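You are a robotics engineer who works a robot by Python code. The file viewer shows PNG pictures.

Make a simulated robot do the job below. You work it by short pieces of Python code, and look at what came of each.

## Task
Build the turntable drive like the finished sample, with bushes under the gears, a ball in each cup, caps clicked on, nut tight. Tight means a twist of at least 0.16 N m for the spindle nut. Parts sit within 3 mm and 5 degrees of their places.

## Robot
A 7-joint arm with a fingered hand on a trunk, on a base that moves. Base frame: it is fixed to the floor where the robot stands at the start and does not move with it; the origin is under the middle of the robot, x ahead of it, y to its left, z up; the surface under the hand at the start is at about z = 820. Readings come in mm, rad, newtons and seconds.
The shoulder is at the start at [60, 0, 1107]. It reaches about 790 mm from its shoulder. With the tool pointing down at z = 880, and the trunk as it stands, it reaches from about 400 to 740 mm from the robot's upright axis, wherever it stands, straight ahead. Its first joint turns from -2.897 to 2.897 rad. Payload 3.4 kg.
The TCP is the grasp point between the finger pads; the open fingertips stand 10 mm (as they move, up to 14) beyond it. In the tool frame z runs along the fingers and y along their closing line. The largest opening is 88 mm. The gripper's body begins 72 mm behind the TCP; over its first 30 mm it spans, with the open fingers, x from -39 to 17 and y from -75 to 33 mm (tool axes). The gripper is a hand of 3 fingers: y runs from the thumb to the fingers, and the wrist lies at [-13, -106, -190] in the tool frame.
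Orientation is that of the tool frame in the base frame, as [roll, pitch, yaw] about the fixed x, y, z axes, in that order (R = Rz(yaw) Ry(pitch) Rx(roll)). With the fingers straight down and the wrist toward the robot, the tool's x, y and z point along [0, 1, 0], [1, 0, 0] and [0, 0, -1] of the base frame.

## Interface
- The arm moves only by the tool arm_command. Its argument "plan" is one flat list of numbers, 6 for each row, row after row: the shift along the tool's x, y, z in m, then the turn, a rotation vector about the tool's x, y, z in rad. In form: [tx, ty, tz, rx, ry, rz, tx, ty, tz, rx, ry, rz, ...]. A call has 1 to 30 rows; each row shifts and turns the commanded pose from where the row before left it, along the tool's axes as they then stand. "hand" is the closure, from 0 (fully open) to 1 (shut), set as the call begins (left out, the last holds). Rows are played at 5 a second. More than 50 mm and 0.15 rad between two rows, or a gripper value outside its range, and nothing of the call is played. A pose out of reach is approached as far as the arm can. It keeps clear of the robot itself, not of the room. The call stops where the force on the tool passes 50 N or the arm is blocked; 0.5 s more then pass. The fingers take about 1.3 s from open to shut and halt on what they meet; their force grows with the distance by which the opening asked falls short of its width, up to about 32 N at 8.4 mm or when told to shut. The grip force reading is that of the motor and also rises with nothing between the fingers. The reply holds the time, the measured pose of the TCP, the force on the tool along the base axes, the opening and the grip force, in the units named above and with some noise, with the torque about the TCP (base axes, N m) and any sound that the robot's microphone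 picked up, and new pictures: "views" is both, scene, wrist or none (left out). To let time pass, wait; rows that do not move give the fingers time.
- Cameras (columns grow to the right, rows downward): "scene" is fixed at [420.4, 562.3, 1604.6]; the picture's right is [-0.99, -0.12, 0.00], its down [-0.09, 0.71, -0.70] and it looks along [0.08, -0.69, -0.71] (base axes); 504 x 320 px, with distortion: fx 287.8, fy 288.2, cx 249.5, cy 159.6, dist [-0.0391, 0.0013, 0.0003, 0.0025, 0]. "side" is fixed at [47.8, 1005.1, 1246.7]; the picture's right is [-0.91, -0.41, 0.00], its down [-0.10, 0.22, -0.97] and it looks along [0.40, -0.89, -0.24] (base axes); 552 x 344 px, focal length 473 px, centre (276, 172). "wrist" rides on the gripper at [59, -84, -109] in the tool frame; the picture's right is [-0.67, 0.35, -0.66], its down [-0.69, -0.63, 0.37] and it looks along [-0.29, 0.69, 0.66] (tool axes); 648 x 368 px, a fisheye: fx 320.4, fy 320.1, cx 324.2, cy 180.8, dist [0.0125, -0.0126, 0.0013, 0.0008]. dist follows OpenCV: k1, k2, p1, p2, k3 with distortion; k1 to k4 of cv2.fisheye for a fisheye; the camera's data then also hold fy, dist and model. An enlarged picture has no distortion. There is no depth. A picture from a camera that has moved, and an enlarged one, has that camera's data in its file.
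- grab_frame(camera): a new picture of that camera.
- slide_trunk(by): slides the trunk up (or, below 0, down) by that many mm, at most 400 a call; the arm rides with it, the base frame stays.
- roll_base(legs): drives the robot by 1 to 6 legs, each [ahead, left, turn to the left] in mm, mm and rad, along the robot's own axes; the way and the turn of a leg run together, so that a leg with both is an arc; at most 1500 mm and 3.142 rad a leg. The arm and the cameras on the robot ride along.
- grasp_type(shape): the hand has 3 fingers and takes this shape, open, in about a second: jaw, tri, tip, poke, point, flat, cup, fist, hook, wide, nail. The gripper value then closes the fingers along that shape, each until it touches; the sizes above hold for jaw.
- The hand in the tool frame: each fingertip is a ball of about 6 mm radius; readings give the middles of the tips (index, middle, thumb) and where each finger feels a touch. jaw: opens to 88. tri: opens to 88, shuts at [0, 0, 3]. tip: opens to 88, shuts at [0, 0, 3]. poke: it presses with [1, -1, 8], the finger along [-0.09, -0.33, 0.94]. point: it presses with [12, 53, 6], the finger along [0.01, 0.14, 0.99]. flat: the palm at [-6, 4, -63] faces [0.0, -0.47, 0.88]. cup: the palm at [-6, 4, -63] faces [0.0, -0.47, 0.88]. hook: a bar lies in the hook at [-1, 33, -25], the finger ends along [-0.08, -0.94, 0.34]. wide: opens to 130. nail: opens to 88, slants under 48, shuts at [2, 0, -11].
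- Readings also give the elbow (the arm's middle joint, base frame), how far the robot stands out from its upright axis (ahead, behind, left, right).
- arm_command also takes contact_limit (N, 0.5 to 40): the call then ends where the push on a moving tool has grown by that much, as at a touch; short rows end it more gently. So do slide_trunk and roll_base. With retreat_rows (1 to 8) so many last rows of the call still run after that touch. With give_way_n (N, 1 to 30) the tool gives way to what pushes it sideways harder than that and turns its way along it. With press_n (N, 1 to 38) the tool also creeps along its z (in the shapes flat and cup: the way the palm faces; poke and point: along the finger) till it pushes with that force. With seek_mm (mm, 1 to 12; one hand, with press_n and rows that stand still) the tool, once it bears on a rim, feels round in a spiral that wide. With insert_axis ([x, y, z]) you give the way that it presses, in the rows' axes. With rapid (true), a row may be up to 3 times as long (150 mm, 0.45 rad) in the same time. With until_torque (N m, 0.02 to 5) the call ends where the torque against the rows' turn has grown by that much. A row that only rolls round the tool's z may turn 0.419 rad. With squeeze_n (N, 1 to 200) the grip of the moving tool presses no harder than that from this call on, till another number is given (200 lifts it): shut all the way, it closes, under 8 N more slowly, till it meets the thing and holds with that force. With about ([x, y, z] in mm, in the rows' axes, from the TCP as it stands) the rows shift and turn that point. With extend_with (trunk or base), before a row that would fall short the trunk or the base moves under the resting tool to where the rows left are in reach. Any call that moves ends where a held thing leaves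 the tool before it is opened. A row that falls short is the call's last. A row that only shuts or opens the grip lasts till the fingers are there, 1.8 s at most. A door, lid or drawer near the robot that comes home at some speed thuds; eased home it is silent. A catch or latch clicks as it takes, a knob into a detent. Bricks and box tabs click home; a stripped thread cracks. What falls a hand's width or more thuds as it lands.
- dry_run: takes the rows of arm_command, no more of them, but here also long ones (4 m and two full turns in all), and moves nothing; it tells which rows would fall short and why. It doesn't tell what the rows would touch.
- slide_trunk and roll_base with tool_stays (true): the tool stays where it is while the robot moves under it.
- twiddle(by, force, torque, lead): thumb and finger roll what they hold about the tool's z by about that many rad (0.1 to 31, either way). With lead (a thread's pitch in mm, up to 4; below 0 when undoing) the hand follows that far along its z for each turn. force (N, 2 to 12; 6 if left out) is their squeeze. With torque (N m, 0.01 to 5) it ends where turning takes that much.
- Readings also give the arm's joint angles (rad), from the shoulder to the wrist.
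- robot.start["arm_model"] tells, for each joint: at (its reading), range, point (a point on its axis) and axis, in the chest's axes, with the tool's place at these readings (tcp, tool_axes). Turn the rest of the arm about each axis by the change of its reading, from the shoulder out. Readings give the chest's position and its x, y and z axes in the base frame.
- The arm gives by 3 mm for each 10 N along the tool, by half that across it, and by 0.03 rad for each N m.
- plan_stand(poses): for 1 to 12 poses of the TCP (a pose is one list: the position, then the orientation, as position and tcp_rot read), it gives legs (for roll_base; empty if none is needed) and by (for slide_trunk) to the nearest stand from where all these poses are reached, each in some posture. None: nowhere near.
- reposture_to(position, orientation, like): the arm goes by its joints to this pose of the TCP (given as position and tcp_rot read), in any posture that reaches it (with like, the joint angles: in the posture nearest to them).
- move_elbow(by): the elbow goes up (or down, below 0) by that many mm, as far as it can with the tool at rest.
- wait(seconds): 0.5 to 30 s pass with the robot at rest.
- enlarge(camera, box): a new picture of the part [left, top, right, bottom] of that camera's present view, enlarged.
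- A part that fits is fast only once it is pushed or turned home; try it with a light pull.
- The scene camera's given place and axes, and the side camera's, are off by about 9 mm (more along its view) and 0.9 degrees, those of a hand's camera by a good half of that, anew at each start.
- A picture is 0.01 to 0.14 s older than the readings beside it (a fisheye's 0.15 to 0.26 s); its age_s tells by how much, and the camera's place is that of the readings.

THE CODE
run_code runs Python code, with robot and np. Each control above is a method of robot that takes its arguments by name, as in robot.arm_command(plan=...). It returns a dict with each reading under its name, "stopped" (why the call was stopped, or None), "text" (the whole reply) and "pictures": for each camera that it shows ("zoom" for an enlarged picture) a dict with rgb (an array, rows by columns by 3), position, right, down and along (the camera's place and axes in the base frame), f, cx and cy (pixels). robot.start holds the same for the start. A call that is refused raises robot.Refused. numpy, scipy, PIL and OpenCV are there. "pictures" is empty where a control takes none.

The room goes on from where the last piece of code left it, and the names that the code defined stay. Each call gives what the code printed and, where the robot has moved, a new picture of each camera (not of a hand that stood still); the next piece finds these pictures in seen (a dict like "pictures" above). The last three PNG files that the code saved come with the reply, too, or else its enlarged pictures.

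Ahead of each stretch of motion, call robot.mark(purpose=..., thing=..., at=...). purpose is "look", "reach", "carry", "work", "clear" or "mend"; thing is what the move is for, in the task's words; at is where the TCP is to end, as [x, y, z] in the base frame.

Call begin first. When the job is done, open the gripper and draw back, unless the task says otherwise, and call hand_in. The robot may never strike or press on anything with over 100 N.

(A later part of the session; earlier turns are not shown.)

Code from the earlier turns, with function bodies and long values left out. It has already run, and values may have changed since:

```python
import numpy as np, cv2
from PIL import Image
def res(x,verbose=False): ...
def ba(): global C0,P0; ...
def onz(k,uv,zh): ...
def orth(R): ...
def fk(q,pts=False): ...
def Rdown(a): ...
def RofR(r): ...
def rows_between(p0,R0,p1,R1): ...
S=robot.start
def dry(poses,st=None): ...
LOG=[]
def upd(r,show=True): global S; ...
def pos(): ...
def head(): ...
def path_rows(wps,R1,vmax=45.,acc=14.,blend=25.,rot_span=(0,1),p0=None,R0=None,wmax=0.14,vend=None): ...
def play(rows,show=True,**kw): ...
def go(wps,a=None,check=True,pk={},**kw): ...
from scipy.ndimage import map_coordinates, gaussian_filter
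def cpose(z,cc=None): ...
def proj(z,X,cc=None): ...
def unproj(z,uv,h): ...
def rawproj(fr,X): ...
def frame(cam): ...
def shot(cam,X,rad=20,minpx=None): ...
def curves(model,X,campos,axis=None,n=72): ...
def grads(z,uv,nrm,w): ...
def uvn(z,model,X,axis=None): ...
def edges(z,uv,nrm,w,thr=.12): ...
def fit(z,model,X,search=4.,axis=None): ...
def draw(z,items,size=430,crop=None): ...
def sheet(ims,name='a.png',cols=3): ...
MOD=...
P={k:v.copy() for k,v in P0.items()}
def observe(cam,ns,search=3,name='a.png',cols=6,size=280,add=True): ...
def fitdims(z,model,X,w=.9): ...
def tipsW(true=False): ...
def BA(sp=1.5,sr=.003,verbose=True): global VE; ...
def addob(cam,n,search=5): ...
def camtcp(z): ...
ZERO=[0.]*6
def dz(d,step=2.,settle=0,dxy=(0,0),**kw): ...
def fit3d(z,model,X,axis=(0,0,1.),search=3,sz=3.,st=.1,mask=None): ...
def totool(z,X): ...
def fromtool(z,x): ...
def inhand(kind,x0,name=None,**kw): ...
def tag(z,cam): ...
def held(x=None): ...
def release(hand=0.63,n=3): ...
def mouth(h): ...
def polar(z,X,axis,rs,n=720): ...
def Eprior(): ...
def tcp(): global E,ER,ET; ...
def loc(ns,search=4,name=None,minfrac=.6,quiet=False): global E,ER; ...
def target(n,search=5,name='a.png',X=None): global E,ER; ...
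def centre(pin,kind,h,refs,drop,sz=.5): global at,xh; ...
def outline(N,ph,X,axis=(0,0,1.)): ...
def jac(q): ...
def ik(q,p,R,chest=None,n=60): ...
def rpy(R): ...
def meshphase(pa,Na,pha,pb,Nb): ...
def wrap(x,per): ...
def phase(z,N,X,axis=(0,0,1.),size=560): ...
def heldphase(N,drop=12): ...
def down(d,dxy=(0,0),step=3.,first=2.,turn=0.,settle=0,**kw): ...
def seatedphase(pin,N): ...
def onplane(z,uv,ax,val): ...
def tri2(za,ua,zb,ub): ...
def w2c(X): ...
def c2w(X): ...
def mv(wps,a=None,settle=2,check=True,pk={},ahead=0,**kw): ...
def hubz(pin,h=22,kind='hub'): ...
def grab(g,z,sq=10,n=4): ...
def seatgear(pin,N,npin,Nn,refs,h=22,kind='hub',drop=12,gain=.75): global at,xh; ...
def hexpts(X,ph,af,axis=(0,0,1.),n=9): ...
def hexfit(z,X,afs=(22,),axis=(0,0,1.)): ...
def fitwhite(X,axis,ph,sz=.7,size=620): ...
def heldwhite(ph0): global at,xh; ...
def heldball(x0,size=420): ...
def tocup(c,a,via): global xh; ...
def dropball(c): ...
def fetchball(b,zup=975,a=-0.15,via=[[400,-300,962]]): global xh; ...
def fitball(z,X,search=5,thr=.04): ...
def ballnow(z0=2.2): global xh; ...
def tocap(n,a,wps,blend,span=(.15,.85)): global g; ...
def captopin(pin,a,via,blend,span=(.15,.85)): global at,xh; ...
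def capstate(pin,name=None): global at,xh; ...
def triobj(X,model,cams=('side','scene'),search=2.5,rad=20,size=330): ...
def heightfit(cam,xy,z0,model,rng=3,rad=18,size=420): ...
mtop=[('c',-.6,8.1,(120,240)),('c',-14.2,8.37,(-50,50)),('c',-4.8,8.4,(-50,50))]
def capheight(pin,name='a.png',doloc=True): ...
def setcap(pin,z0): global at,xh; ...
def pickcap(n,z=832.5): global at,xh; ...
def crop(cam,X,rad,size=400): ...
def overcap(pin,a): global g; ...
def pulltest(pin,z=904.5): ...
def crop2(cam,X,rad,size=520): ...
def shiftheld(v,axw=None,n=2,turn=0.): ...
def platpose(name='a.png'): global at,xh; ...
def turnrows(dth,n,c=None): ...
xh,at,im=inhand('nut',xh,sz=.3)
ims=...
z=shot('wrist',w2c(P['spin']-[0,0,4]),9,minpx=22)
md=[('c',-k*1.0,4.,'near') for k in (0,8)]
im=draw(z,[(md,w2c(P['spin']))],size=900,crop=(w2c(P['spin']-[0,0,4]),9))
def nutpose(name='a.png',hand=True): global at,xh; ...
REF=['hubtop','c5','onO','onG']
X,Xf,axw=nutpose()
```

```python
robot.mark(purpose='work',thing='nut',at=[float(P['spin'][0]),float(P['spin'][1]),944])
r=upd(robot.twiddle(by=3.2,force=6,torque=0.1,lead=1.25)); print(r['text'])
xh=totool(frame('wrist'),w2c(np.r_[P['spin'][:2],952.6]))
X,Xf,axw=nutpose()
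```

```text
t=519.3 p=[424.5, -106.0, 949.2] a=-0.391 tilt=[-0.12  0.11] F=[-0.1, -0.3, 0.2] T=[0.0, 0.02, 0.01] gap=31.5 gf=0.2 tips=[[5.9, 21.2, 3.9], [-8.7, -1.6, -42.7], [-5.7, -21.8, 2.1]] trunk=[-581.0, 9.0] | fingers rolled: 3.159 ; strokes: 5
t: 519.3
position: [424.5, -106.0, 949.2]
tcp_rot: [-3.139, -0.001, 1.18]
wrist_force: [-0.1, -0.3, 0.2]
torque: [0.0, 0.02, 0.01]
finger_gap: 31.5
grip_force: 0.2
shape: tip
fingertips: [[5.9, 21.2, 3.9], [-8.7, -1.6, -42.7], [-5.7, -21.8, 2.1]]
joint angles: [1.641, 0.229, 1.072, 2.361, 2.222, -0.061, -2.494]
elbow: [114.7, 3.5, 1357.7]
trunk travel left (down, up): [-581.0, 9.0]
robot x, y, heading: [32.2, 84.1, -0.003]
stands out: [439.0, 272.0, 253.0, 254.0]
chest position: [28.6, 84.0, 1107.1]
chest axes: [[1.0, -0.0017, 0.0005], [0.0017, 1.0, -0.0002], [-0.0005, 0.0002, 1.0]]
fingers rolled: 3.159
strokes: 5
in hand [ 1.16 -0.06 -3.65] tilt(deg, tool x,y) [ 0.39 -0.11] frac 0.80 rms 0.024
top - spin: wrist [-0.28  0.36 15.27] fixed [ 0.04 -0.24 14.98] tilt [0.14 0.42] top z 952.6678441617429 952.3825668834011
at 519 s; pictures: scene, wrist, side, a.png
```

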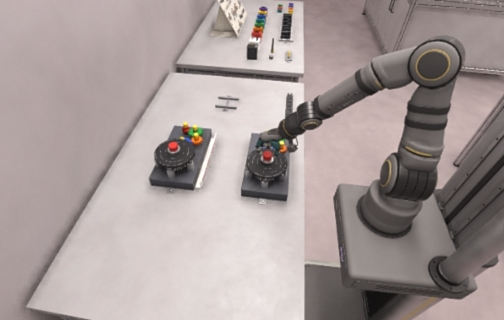

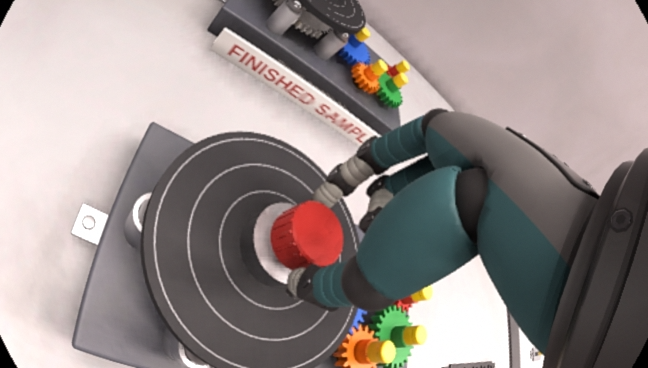

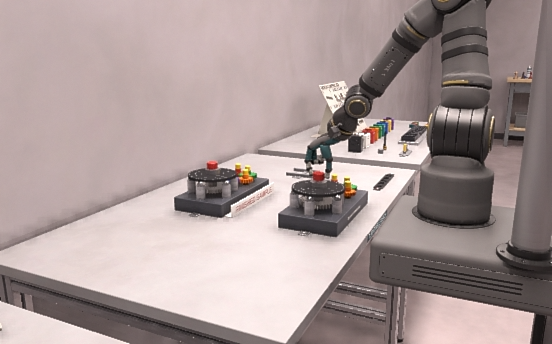

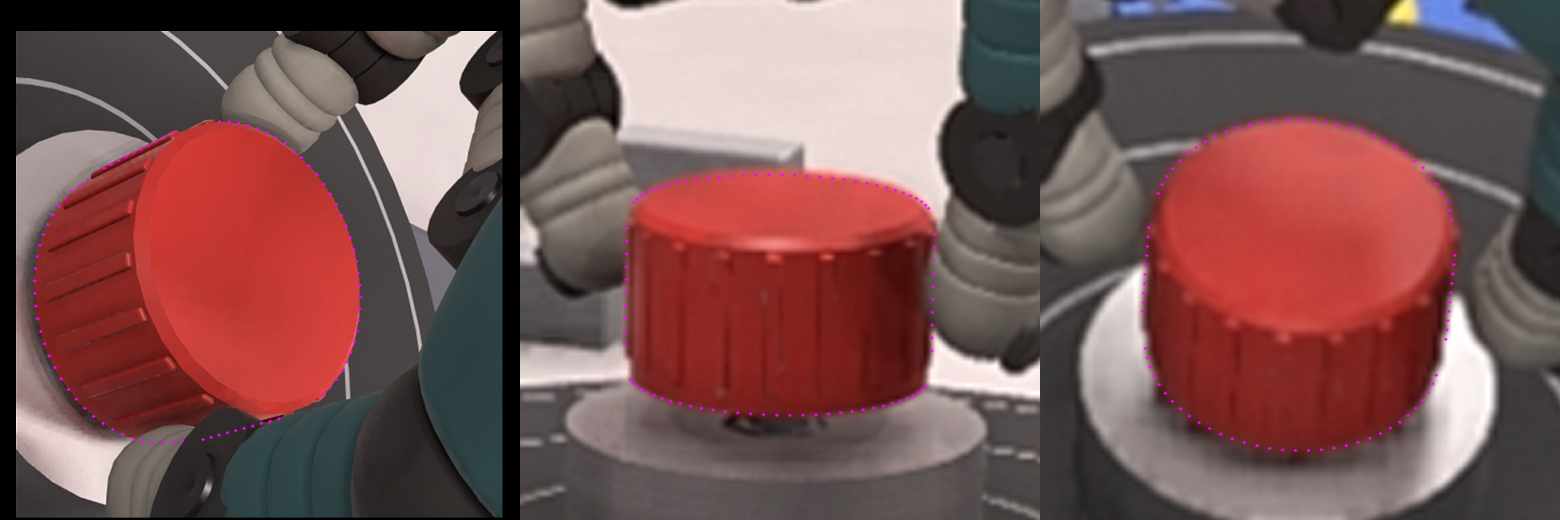

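```python
r=upd(robot.twiddle(by=18,force=6,torque=0.08,lead=1.25))
xh=totool(frame('wrist'),w2c(np.r_[P['spin'][:2],952.5-1.25*18/6.283]))
X,Xf,axw=nutpose()
```

```text
t=565.4 p=[424.2, -104.4, 945.3] a=-0.391 tilt=[-0.12  0.11] F=[0.3, -0.6, -0.6] T=[0.01, -0.01, -0.01] gap=33.1 gf=0.0 tips=[[-1.0, 22.5, 2.6], [-6.7, -2.9, -42.4], [-0.1, -23.5, 2.6]] trunk=[-581.0, 9.0] | mean force: [-1.32, -0.09, -0.11] ; fingers rolled: 15.464 ; strokes: 22 ; stopped: the twist at the wrist rose to the torque asked for
in hand [ 1.43 -0.47 -2.92] tilt(deg, tool x,y) [ 0.85 -0.91] frac 0.62 rms 0.022
top - spin: wrist [-0.57  0.84 11.44] fixed [ 0.04 -0.48 10.75] tilt [-0.46  1.14] top z 948.8391259159553 948.1547572733701
at 565 s; pictures: scene, wrist, side, a.png
```

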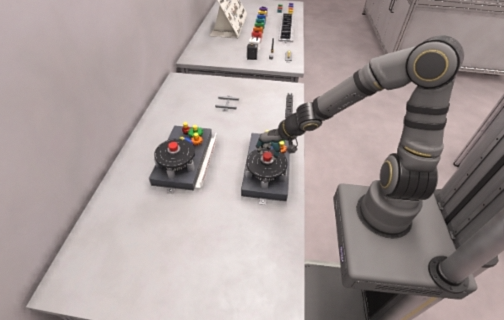

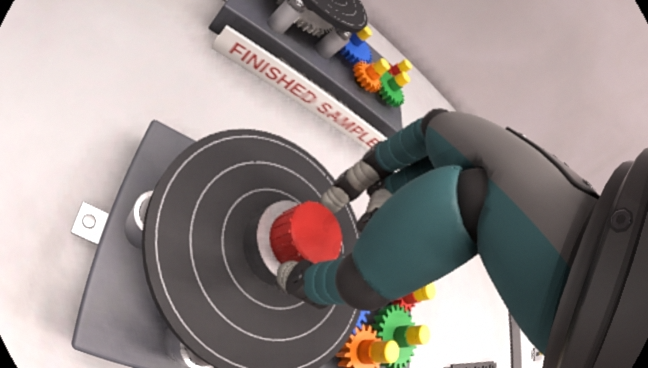

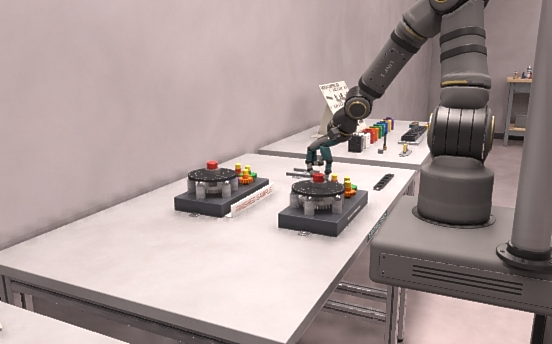

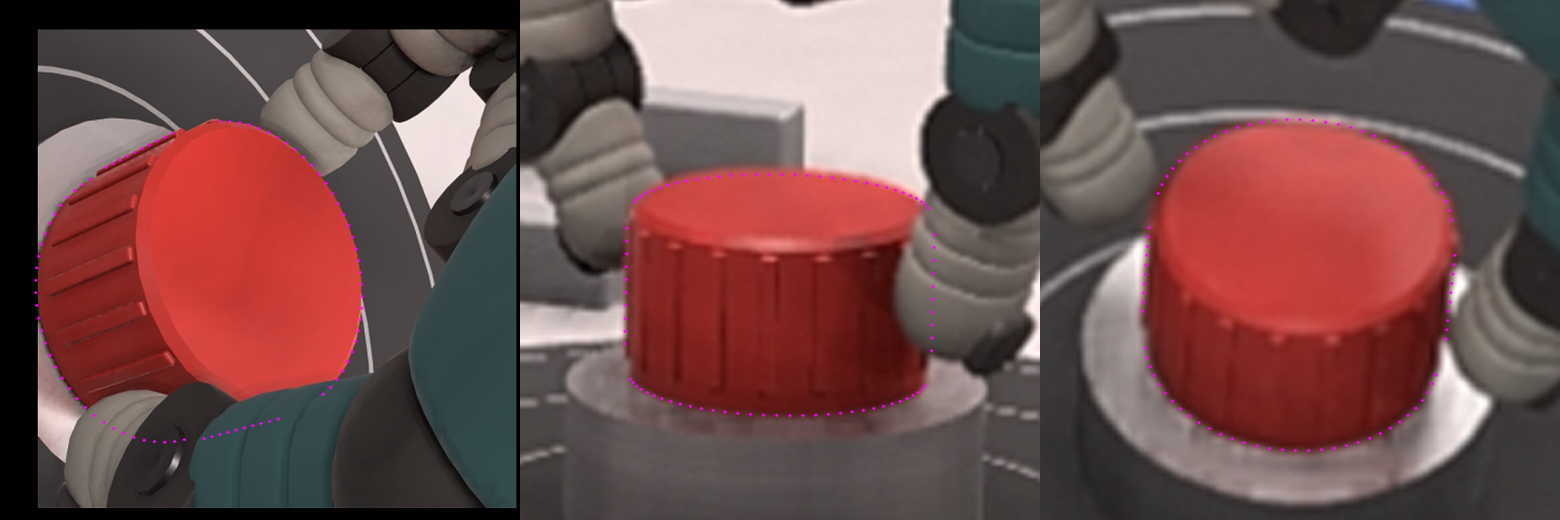

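```python
print(robot.dry_run(plan=[0,0,0,0,0,.1]*7)['text'][:300])
def ribs():
    X=w2c(np.r_[P['spin'][:2],948.3]); z=shot('wrist',X-[0,0,8],30)
    th=np.radians(np.arange(60,200,.25)); zz=np.arange(-14,-4,.25)
    pts=np.array([[X[0]+15.3*np.cos(t),X[1]+15.3*np.sin(t),X[2]+h] for h in zz[::-1] for t in th]); uv=proj(z,pts)
    im=np.stack([map_coordinates(z['rgb'][:,:,c].astype(float),[uv[:,1]-.5,uv[:,0]-.5],order=1) for c in range(3)],1).reshape(len(zz),len(th),3)
    return cv2.resize(np.clip(im*1.5,0,255).astype(np.uint8),None,fx=2,fy=3)
r0=ribs()
r=upd(robot.twiddle(by=3,force=12,torque=0.23,lead=1.25)); print(r['text'])
xh=totool(frame('wrist'),w2c(np.r_[P['spin'][:2],948.3]))
X,Xf,axw=nutpose()
sheet([r0,ribs()],'b.png',1)
```

```text
every row is in reach
fingertips at the last pose, as now bent (base frame): [[434.0, -126.0, 943.0], [416.0, -105.0, 988.0], [413.0, -84.0, 943.0]]
t=578.4 p=[423.5, -104.3, 945.3] a=-0.392 tilt=[0.07 0.1 ] F=[0.6, -1.1, 0.4] T=[-0.02, -0.01, -0.02] gap=24.3 gf=9.0 tips=[[-0.5, 17.8, 4.2], [-7.5, -3.7, -48.8], [1.5, -19.2, 1.4]] trunk=[-581.0, 9.0] | mean force: [0.07, -0.77, 0.04] ; touch: [[0.0, 15.5, 4.4], -, [-0.1, -15.0, 3.3]] ; fingers rolled: 0.96 ; strokes: 2 ; stopped: the wrist has no room to roll
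t: 578.4
position: [423.5, -104.3, 945.3]
tcp_rot: [-3.142, -0.002, 1.179]
wrist_force: [0.6, -1.1, 0.4]
mean force: [0.07, -0.77, 0.04]
torque: [-0.02, -0.01, -0.02]
finger_gap: 24.3
grip_force: 9.0
shape: tip
fingertips: [[-0.5, 17.8, 4.2], [-7.5, -3.7, -48.8], [1.5, -19.2, 1.4]]
touch: [[0.0, 15.5, 4.4], -, [-0.1, -15.0, 3.3]]
joint angles: [1.553, 0.218, 0.981, 2.365, 2.196, -0.038, -2.457]
elbow: [119.9, 5.5, 1357.0]
trunk travel left (down, up): [-581.0, 9.0]
robot x, y, heading: [32.2, 84.1, -0.003]
stands out: [434.0, 272.0, 253.0, 254.0]
chest position: [28.6, 83.9, 1107.1]
chest axes: [[1.0, -0.0017, 0.0005], [0.0017, 1.0, -0.0001], [-0.0005, 0.0001, 1.0]]
fingers rolled: 0.96
strokes: 2
stopped: the wrist has no room to roll
in hand [ 1.09 -0.1  -3.26] tilt(deg, tool x,y) [ 0.84 -1.08] frac 0.66 rms 0.024
top - spin: wrist [-0.41  0.61 11.14] fixed [ 0.11 -0.45 10.74] tilt [-0.6   1.19] top z 948.5417785555203 948.1363334753484
at 578 s; pictures: scene, wrist, side, a.png, b.png
```

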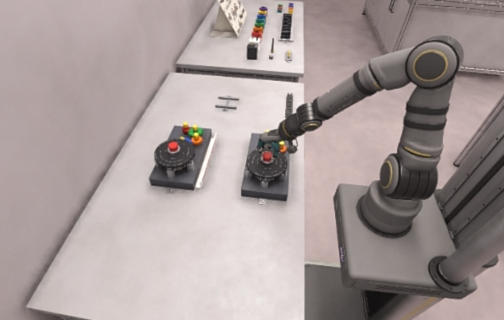

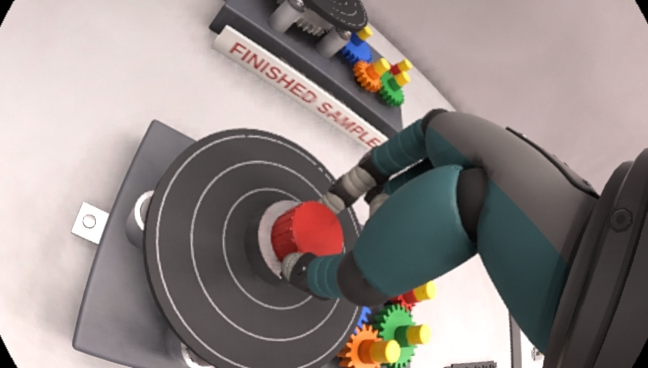

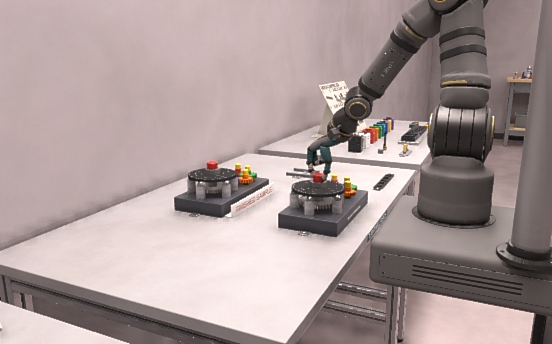

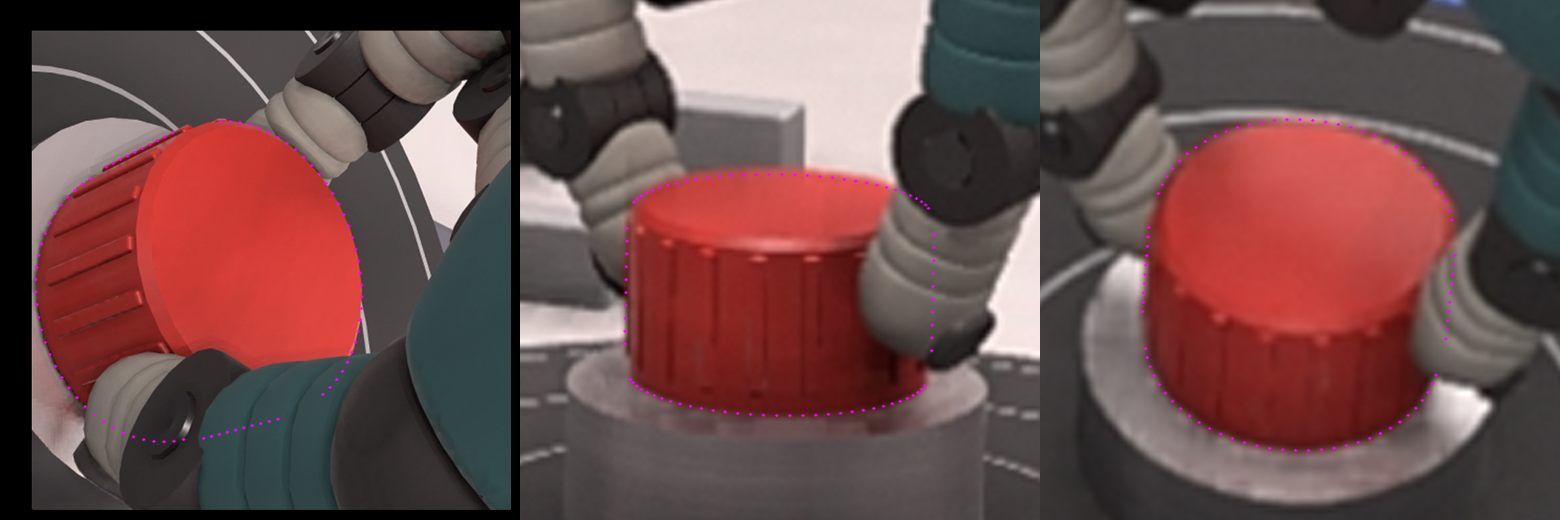

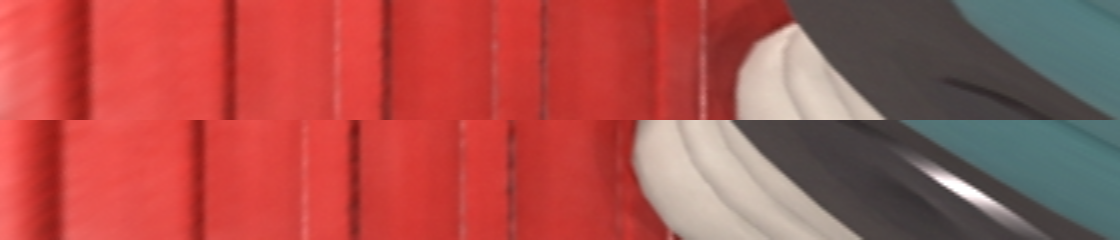

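```python
r0=ribs()
xh=RofR(S).T@(np.r_[P['spin'][:2],948.3]-tcp()); print(xh)
rows=turnrows(-.035,14); print(robot.dry_run(plan=[float(v) for r in rows for v in r])['text'][:100])
play([ZERO]*2,hand=1.0,squeeze_n=24)
play(rows,until_torque=0.23)
print(S['text'])
xh=totool(frame('wrist'),w2c(np.r_[P['spin'][:2],948.3]))
X,Xf,axw=nutpose()
sheet([r0,ribs()],'b.png',1)
```

```text
[ 0.69  0.51 -3.01]
every row is in reach
fingertips at the last pose, as now bent (base frame): [[435.0, -119.0, 942.0]
t=579.2 p=[423.6, -104.1, 945.5] a=-0.392 tilt=[0.07 0.1 ] F=[0.4, -0.8, 2.2] T=[0.01, 0.03, -0.03] gap=21.1 gf=23.6 tips=[[0.2, 17.3, 2.7], [-6.8, -1.4, -49.3], [1.0, -17.6, 1.4]] trunk=[-581.0, 9.0] | mean force: [0.43, -0.37, 0.35] ; touch: [[0.2, 14.2, 4.3], -, [-0.4, -15.7, 2.6]] ; joints allow a turn about the tool's z of: [0.0, -0.349]
t=582.5 p=[424.2, -105.3, 946.0] a=-0.699 tilt=[ 0.19 -0.09] F=[-0.9, 1.6, 0.3] T=[-0.01, 0.01, 0.23] gap=19.9 gf=24.2 tips=[[2.0, 16.3, 3.1], [-7.4, -2.3, -50.1], [-2.0, -17.9, 1.5]] trunk=[-580.0, 10.0] | touch: [[0.8, 13.6, 3.7], -, [-2.1, -15.7, 3.7]] ; joints allow a turn about the tool's z of: [5.76, -3.84] ; stopped in row 10: the torque grew by the amount asked; the commanded pose is now the measured one
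STOPPED stopped in row 10: the torque grew by the amount asked; the commanded pose is now the measured one
t: 582.5
position: [424.2, -105.3, 946.0]
tcp_rot: [3.138, -0.001, 0.872]
wrist_force: [-0.9, 1.6, 0.3]
torque: [-0.01, 0.01, 0.23]
finger_gap: 19.9
grip_force: 24.2
shape: tip
fingertips: [[2.0, 16.3, 3.1], [-7.4, -2.3, -50.1], [-2.0, -17.9, 1.5]]
touch: [[0.8, 13.6, 3.7], -, [-2.1, -15.7, 3.7]]
joint angles: [-0.065, 0.129, -0.562, 2.382, 1.803, -0.066, -1.599]
elbow: [155.0, 68.5, 1359.8]
joints allow a turn about the tool's z of: [5.76, -3.84]
trunk travel left (down, up): [-580.0, 10.0]
robot x, y, heading: [32.2, 84.1, -0.003]
stands out: [431.0, 272.0, 253.0, 254.0]
chest position: [28.6, 84.3, 1106.6]
chest axes: [[1.0, -0.0017, 0.0005], [0.0017, 1.0, -0.0005], [-0.0005, 0.0005, 1.0]]
stopped in row 10: the torque grew by the amount asked; the commanded pose is now the measured one
in hand [ 0.02 -0.66 -2.78] tilt(deg, tool x,y) [ 0.58 -0.64] frac 0.63 rms 0.030
top - spin: wrist [-0.31  0.65 11.08] fixed [ 0.04 -0.43 10.74] tilt [-0.35  0.94] top z 948.481881681539 948.1362170338572
at 583 s; pictures: scene, wrist, side, a.png, b.png
```

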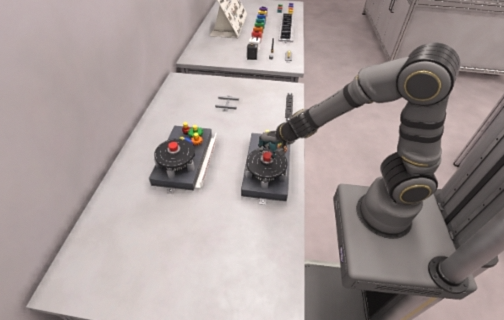

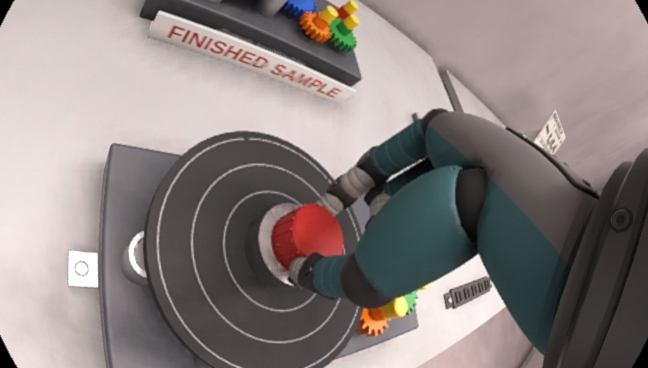

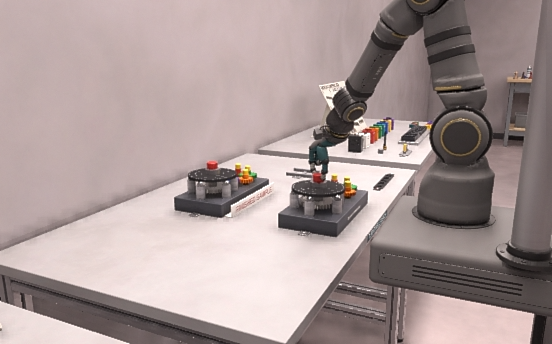

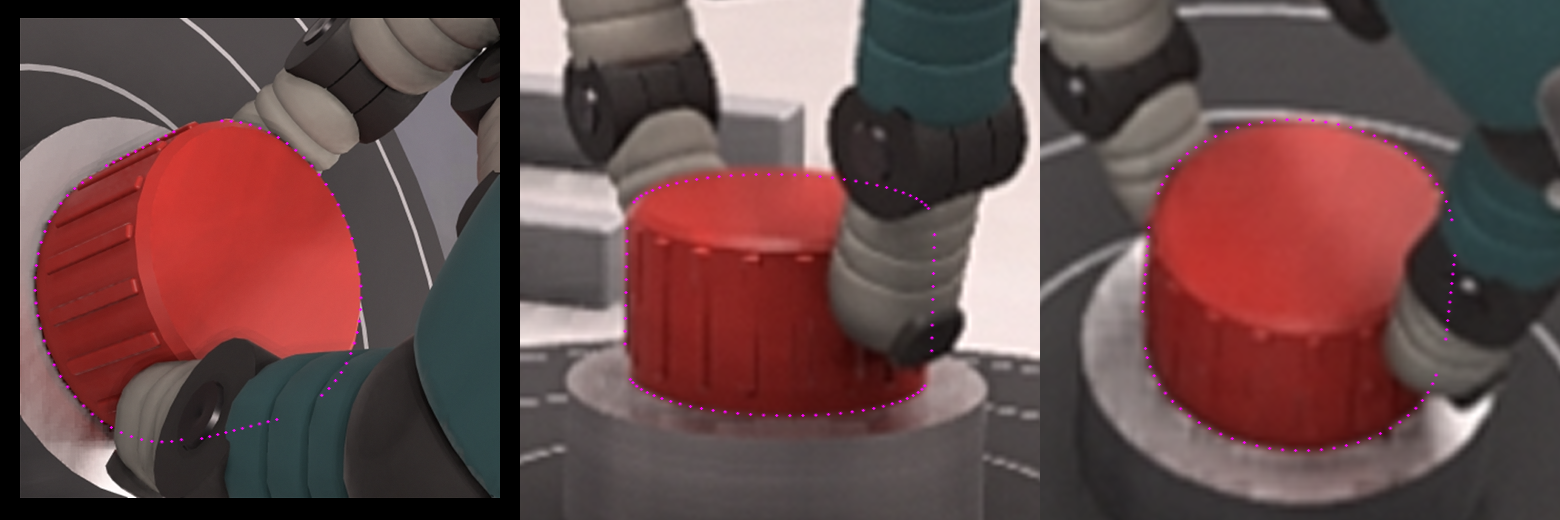

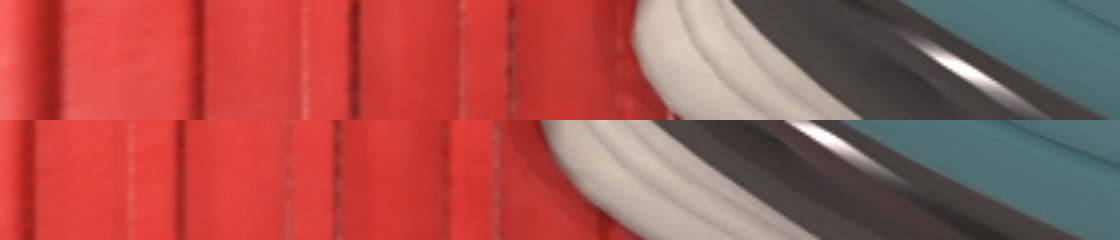

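```python
upd(robot.wait(seconds=0.5))
r0=ribs()
robot.mark(purpose='clear',thing='nut',at=[450,-85,1065])
release(0.4,2)
r1=ribs(); sheet([r0,r1],'b.png',1)
t0=tcp()
mv([[t0[0],t0[1],1010],[450,-85,1065]],pk=dict(blend=30,acc=10))
```

```text
t=583.0 p=[424.2, -105.4, 946.0] a=-0.699 tilt=[ 0.19 -0.09] F=[-0.2, 0.5, 0.7] T=[0.01, 0.01, 0.27] gap=19.3 gf=23.2 tips=[[0.3, 15.6, 3.1], [-7.4, -2.3, -50.1], [-0.6, -18.0, 2.2]] trunk=[-580.0, 10.0] | mean force: [0.02, 1.23, 0.6] ; touch: [[0.5, 13.5, 4.2], -, [-1.3, -14.8, 3.3]]
t=584.6 p=[424.7, -105.1, 945.8] a=-0.708 tilt=[ 0.27 -0.08] F=[-0.4, -0.8, 0.4] T=[0.04, 0.0, 0.01] gap=53.6 gf=0.1 tips=[[-0.6, 32.4, 4.5], [-6.9, -3.0, -39.9], [0.3, -32.5, 2.9]] trunk=[-580.0, 10.0] | mean force: [-0.01, -0.06, 0.46] ; joints allow a turn about the tool's z of: [5.76, -3.84]
t=586.5 p=[449.5, -86.4, 1065.7] a=-0.708 tilt=[ 0.27 -0.08] F=[-0.6, 0.7, -0.5] T=[-0.02, 0.02, 0.02] gap=54.0 gf=0.1 tips=[[-0.6, 32.4, 4.5], [-6.9, -3.0, -39.9], [0.3, -32.5, 2.9]] trunk=[-580.0, 10.0] | mean force: [0.1, 0.39, 0.43] ; joints allow a turn about the tool's z of: [2.618, -0.175]
at 587 s; pictures: scene, wrist, side, b.png
```

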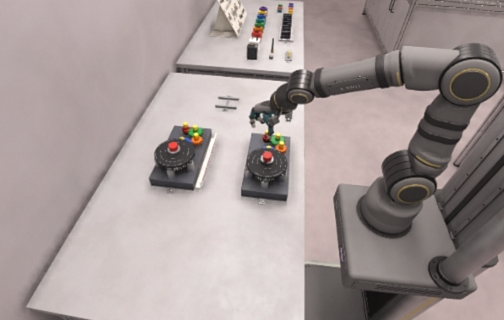

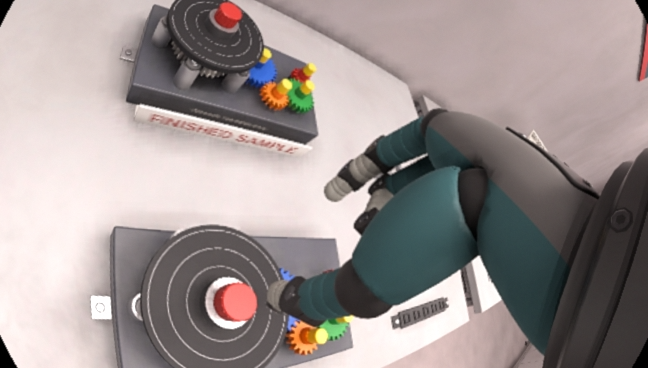

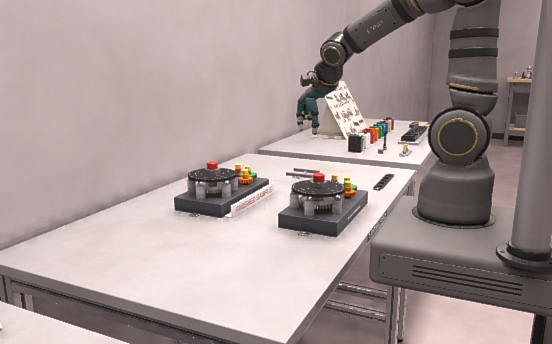

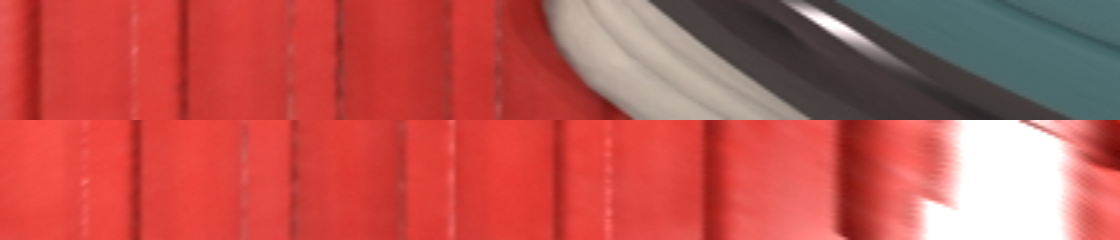

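```python
Xf=np.r_[P['spin'][:2],948.2]
for it in range(2): Xf,ims=triobj(Xf,MOD['nut'],rad=26,size=520)
Xs=np.array([744.6,-110,948.2])
for it in range(2): Xs,ims2=triobj(Xs,MOD['nut'],rad=26,size=520)
print('nut',Xf,'sample nut',Xs)
for p in('pinM','pinG','pinO','pinB'):
    print(p,[heightfit(c,P[p],906.5,mtop)[0] for c in('side','scene')])
off=np.array([320.2,-4.8,0])
c=np.array([420,-165,895.])
sheet([crop2('side',c,115,760),crop2('side',c+off,115,760),crop2('scene',c,135,760),crop2('scene',c+off,135,760)],'a.png',2)
sheet([crop2('scene',[405,-235,885],65,760),crop2('wrist',[392,-235,885],60,760)],'b.png',2)
sheet([ims[0],ims2[0]],'c.png',2)
print([ (l['t'],x) for l in LOG for x in l['text'].split('\n') if 'heard' in x])
print(max(np.linalg.norm(l['wrist_force']) for l in LOG))
```

```text
nut [ 424.5  -104.34  948.07] sample nut [ 744.26 -109.45  948.76]
pinM [np.float64(906.0), np.float64(906.3)]
pinG [np.float64(906.1), np.float64(906.2)]
pinO [np.float64(906.5), np.float64(906.7)]
pinB [np.float64(904.5), np.float64(906.7)]
[(264.9, 'heard: thud, thud, thud, thud'), (370.1, 'heard: snap'), (386.8, 'heard: snap'), (418.7, 'heard: snap'), (432.3, 'heard: pop'), (439.3, 'heard: snap'), (464.3, 'heard: snap')]
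18.741664813991314
at 587 s; pictures: a.png, b.png, c.png
```

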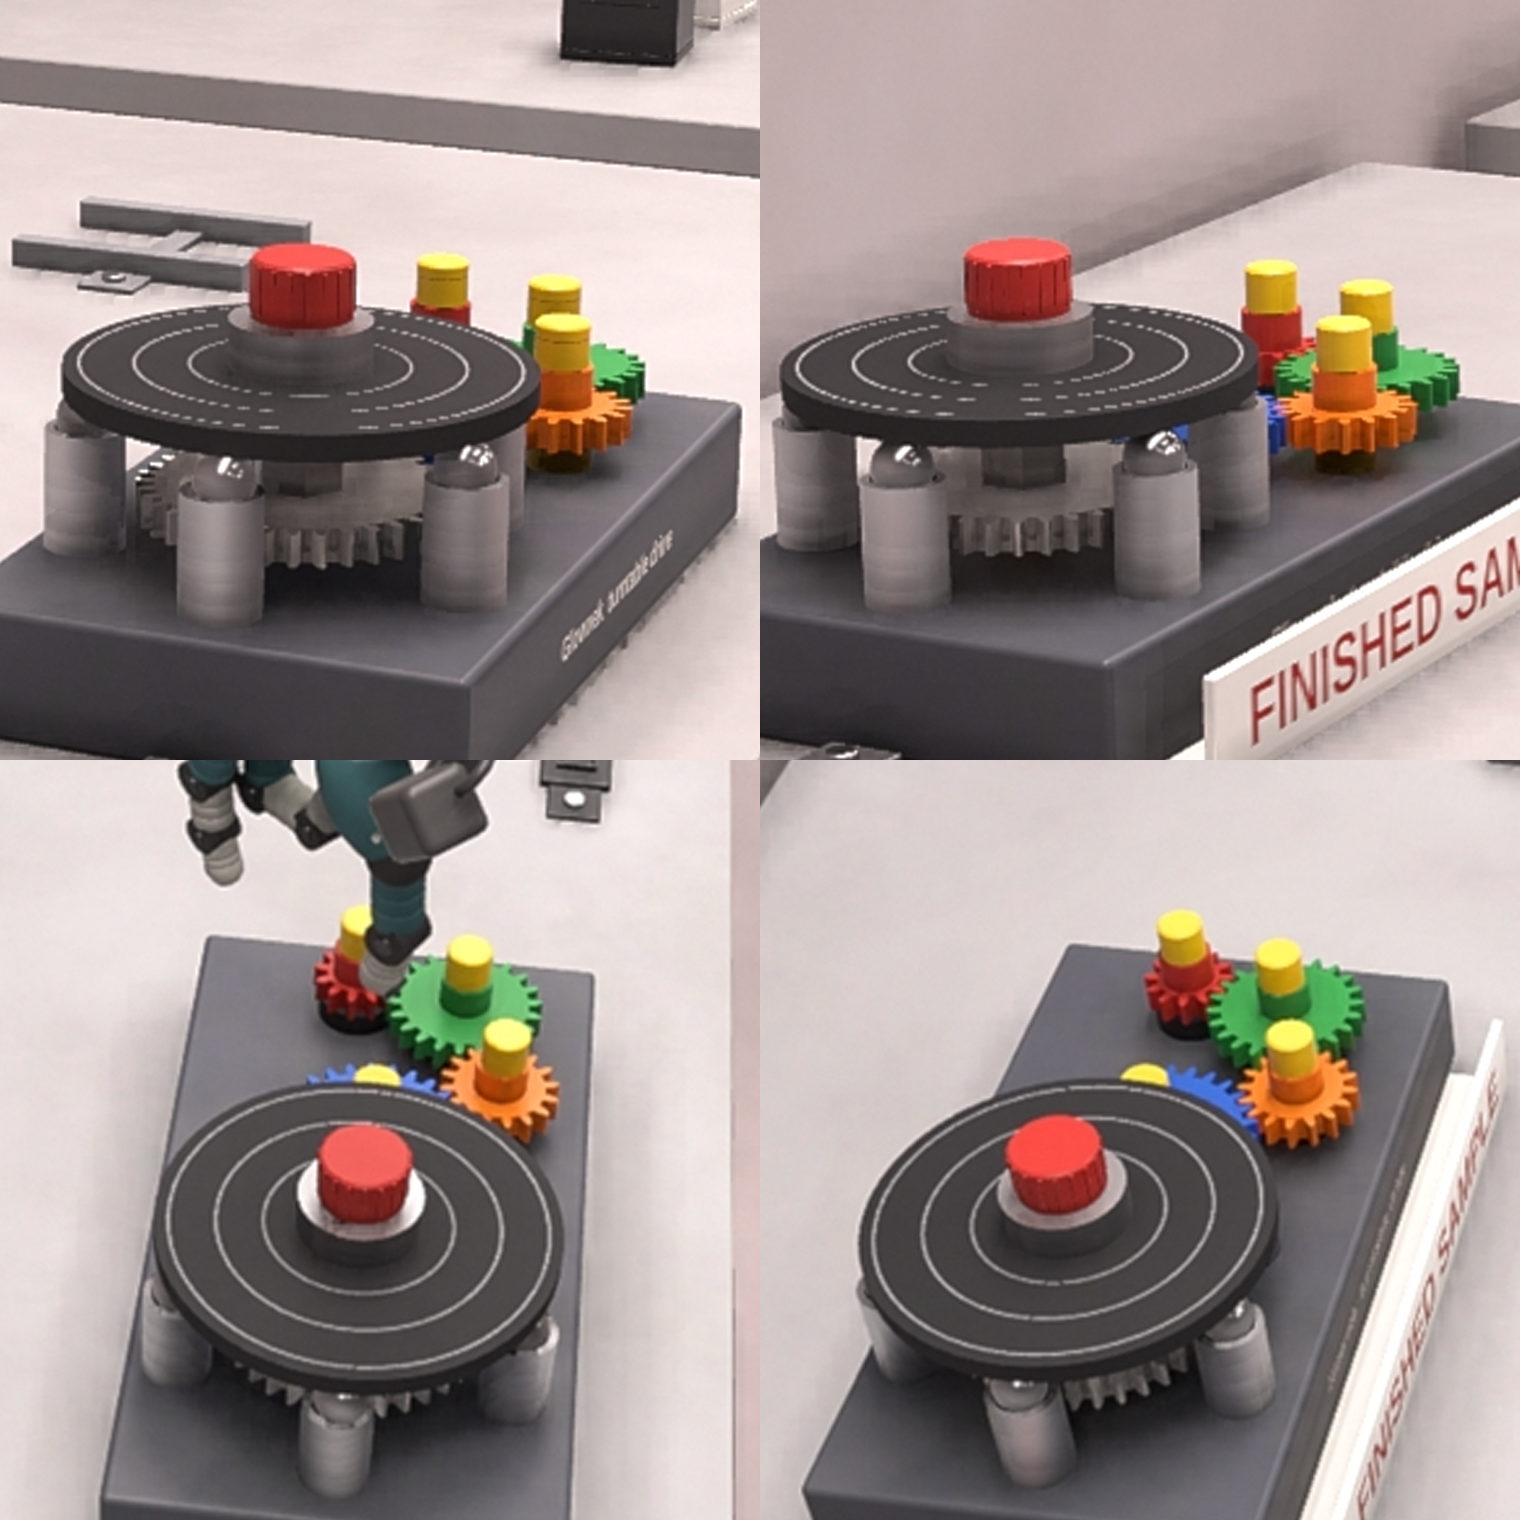

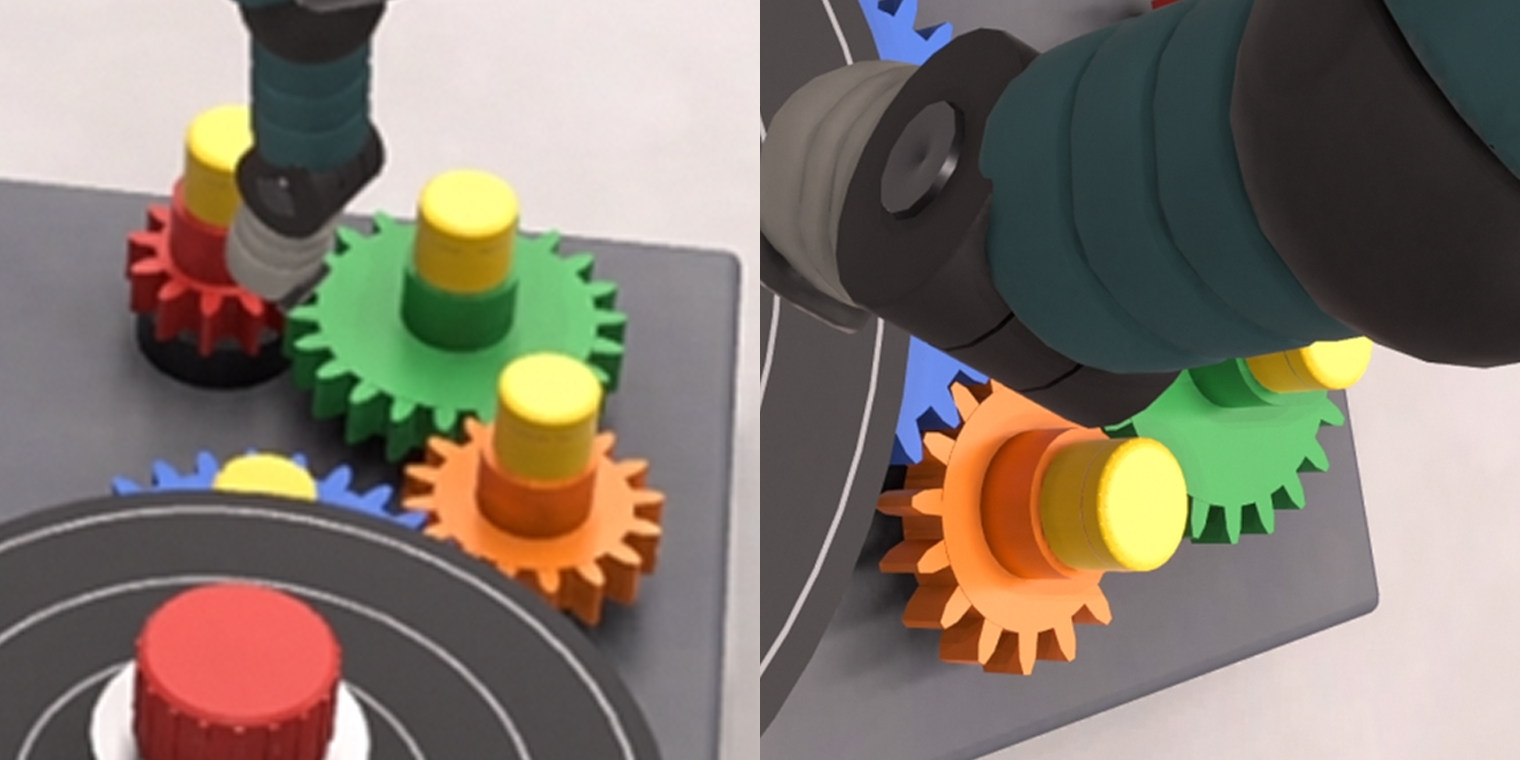

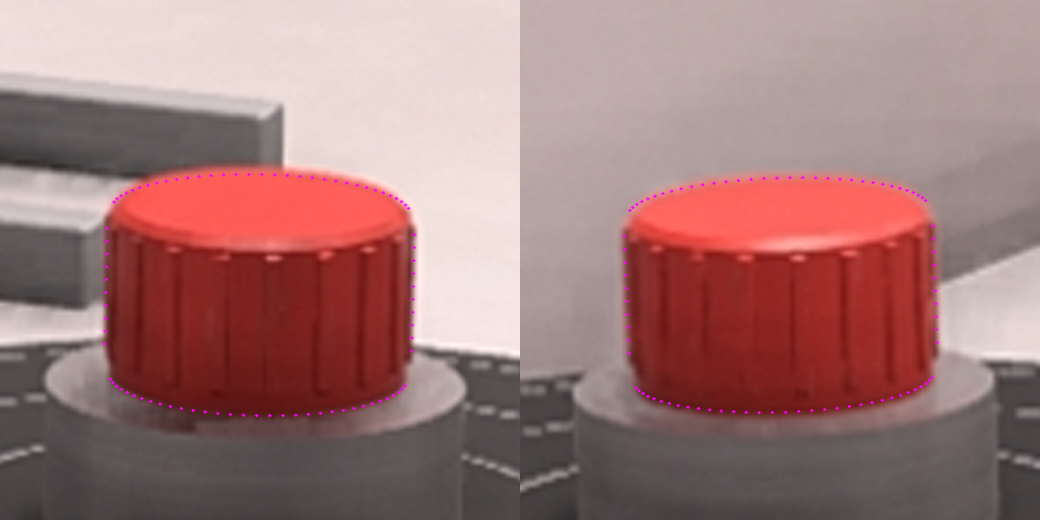

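```python
import os,glob
print(os.getcwd()); fs=sorted(glob.glob('*zoom*.png')+glob.glob('*/*zoom*.png'),key=os.path.getmtime); print(len(fs),fs[-40:])
print(os.listdir('.')[:40])
if fs:
    im=Image.open(fs[-1]); print(im.size,im.info)
```

```text
/workdir/runs/start0
1150 ['pics/209_zoom.png', 'pics/352_zoom.png', 'pics/213_zoom.png', 'pics/759_zoom.png', 'pics/144_zoom.png', 'pics/355_zoom.png', 'pics/387_zoom.png', 'pics/1361_zoom.png', 'pics/146_zoom.png', 'pics/015_zoom.png', 'pics/124_zoom.png', 'pics/473_zoom.png', 'pics/178_zoom.png', 'pics/1131_zoom.png', 'pics/844_zoom.png', 'pics/1826_zoom.png', 'pics/601_zoom.png', 'pics/644_zoom.png', 'pics/305_zoom.png', 'pics/1544_zoom.png', 'pics/1662_zoom.png', 'pics/1690_zoom.png', 'pics/730_zoom.png', 'pics/1795_zoom.png', 'pics/970_zoom.png', 'pics/394_zoom.png', 'pics/724_zoom.png', 'pics/1046_zoom.png', 'pics/1336_zoom.png', 'pics/1785_zoom.png', 'pics/1855_zoom.png', 'pics/463_zoom.png', 'pics/1858_zoom.png', 'pics/432_zoom.png', 'pics/1472_zoom.png', 'pics/086_zoom.png', 'pics/1615_zoom.png', 'pics/149_zoom.png', 'pics/1777_zoom.png', 'pics/123_zoom.png']
['now.json', 'wrist.png', '.link', '.new', 'a.png', '.mark', 'c.png', 'scene.png', '.shown', 'printed.txt', 'pics', 'side.png', 'b.png']
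(552, 344) {}
at 587 s; pictures: none, as the robot has not moved
```

```python
fs=sorted(glob.glob('pics/*_zoom.png'),key=lambda f:int(os.path.basename(f).split('_')[0]))[-72:]
ims=[]
for f in fs:
    im=np.array(Image.open(f).convert('RGB')); sh=im.shape; im=cv2.resize(im,(150,150),interpolation=cv2.INTER_AREA)
    cv2.putText(im,os.path.basename(f).split('_')[0],(3,16),0,.55,(0,255,0),2); ims.append(im)
sheet(ims,'a.png',12)
```

```text
at 587 s; pictures: a.png
```

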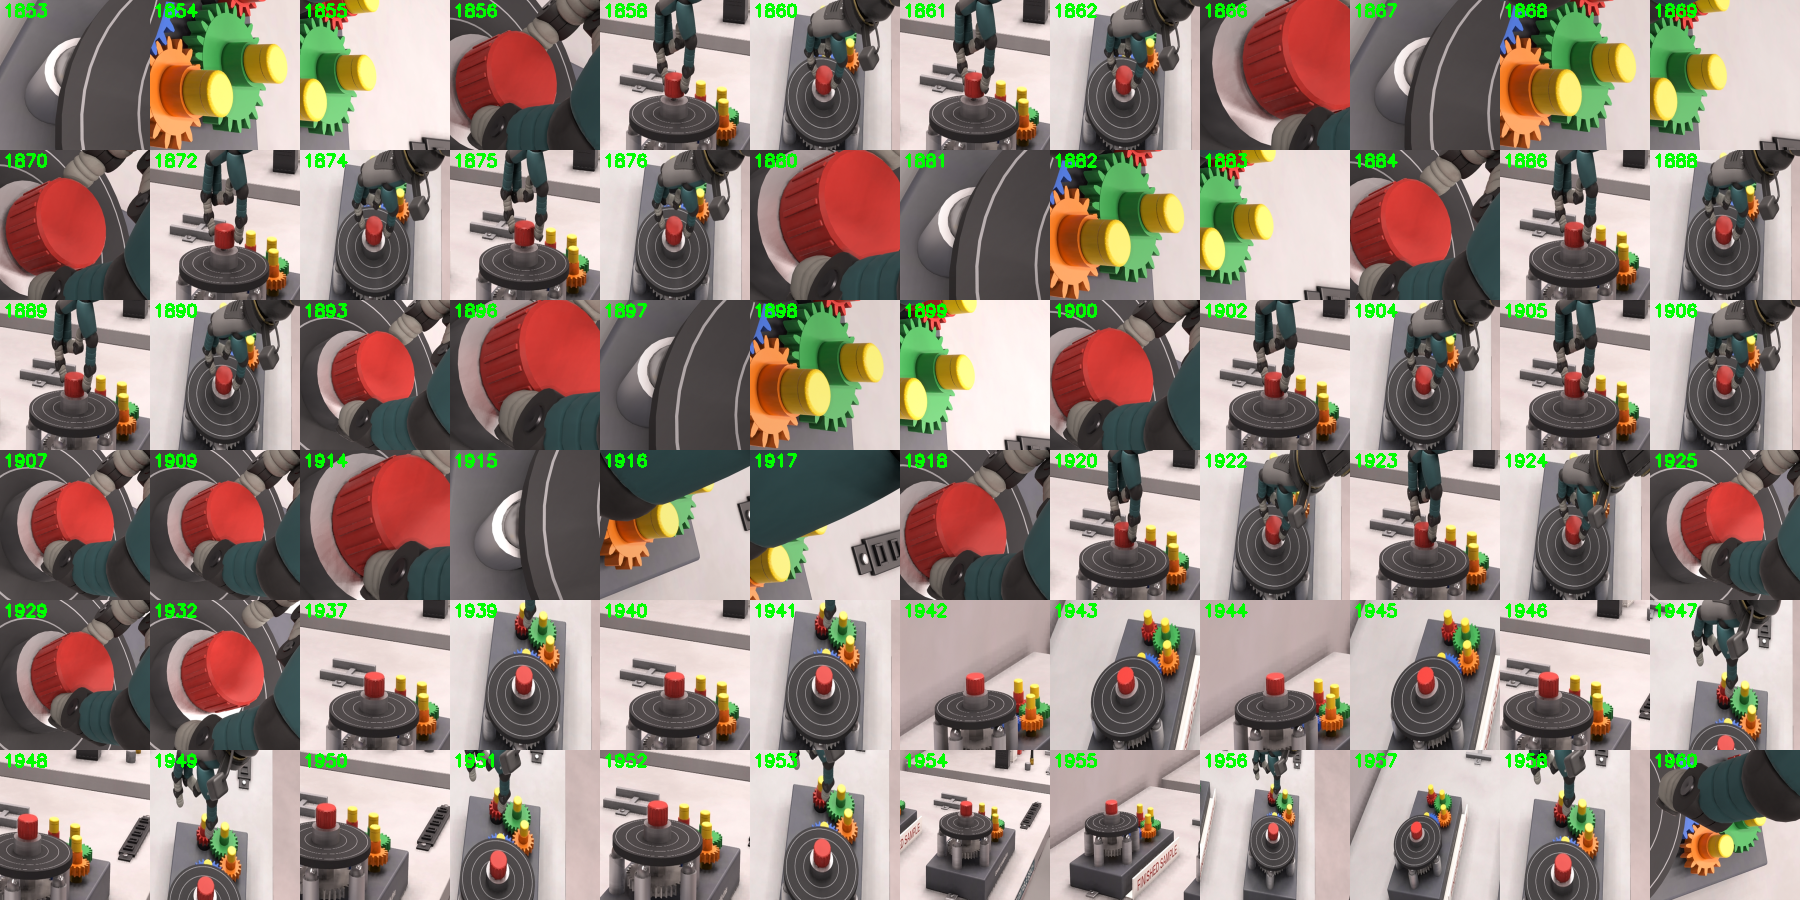

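```python
def ld(n): return np.array(Image.open(f'pics/{n}_zoom.png').convert('RGB'))
ims=[]
for n in(1929,1932):
    im=ld(n); print(im.shape)
    c=im[90:530,100:540].astype(float)
    gch=c[:,:,0]*.5+c[:,:,1]*1.2; hp=gch-gaussian_filter(gch,10); hp=gaussian_filter(hp,.9)
    ims.append(cv2.resize(im[90:530,100:540],None,fx=2,fy=2,interpolation=cv2.INTER_CUBIC))
    ims.append(np.dstack([cv2.resize(np.clip(128+hp*9,0,255).astype(np.uint8),None,fx=2,fy=2,interpolation=cv2.INTER_CUBIC)]*3))
sheet(ims,'a.png',2)
```

```text
(648, 648, 3)
(648, 648, 3)
at 587 s; pictures: a.png
```

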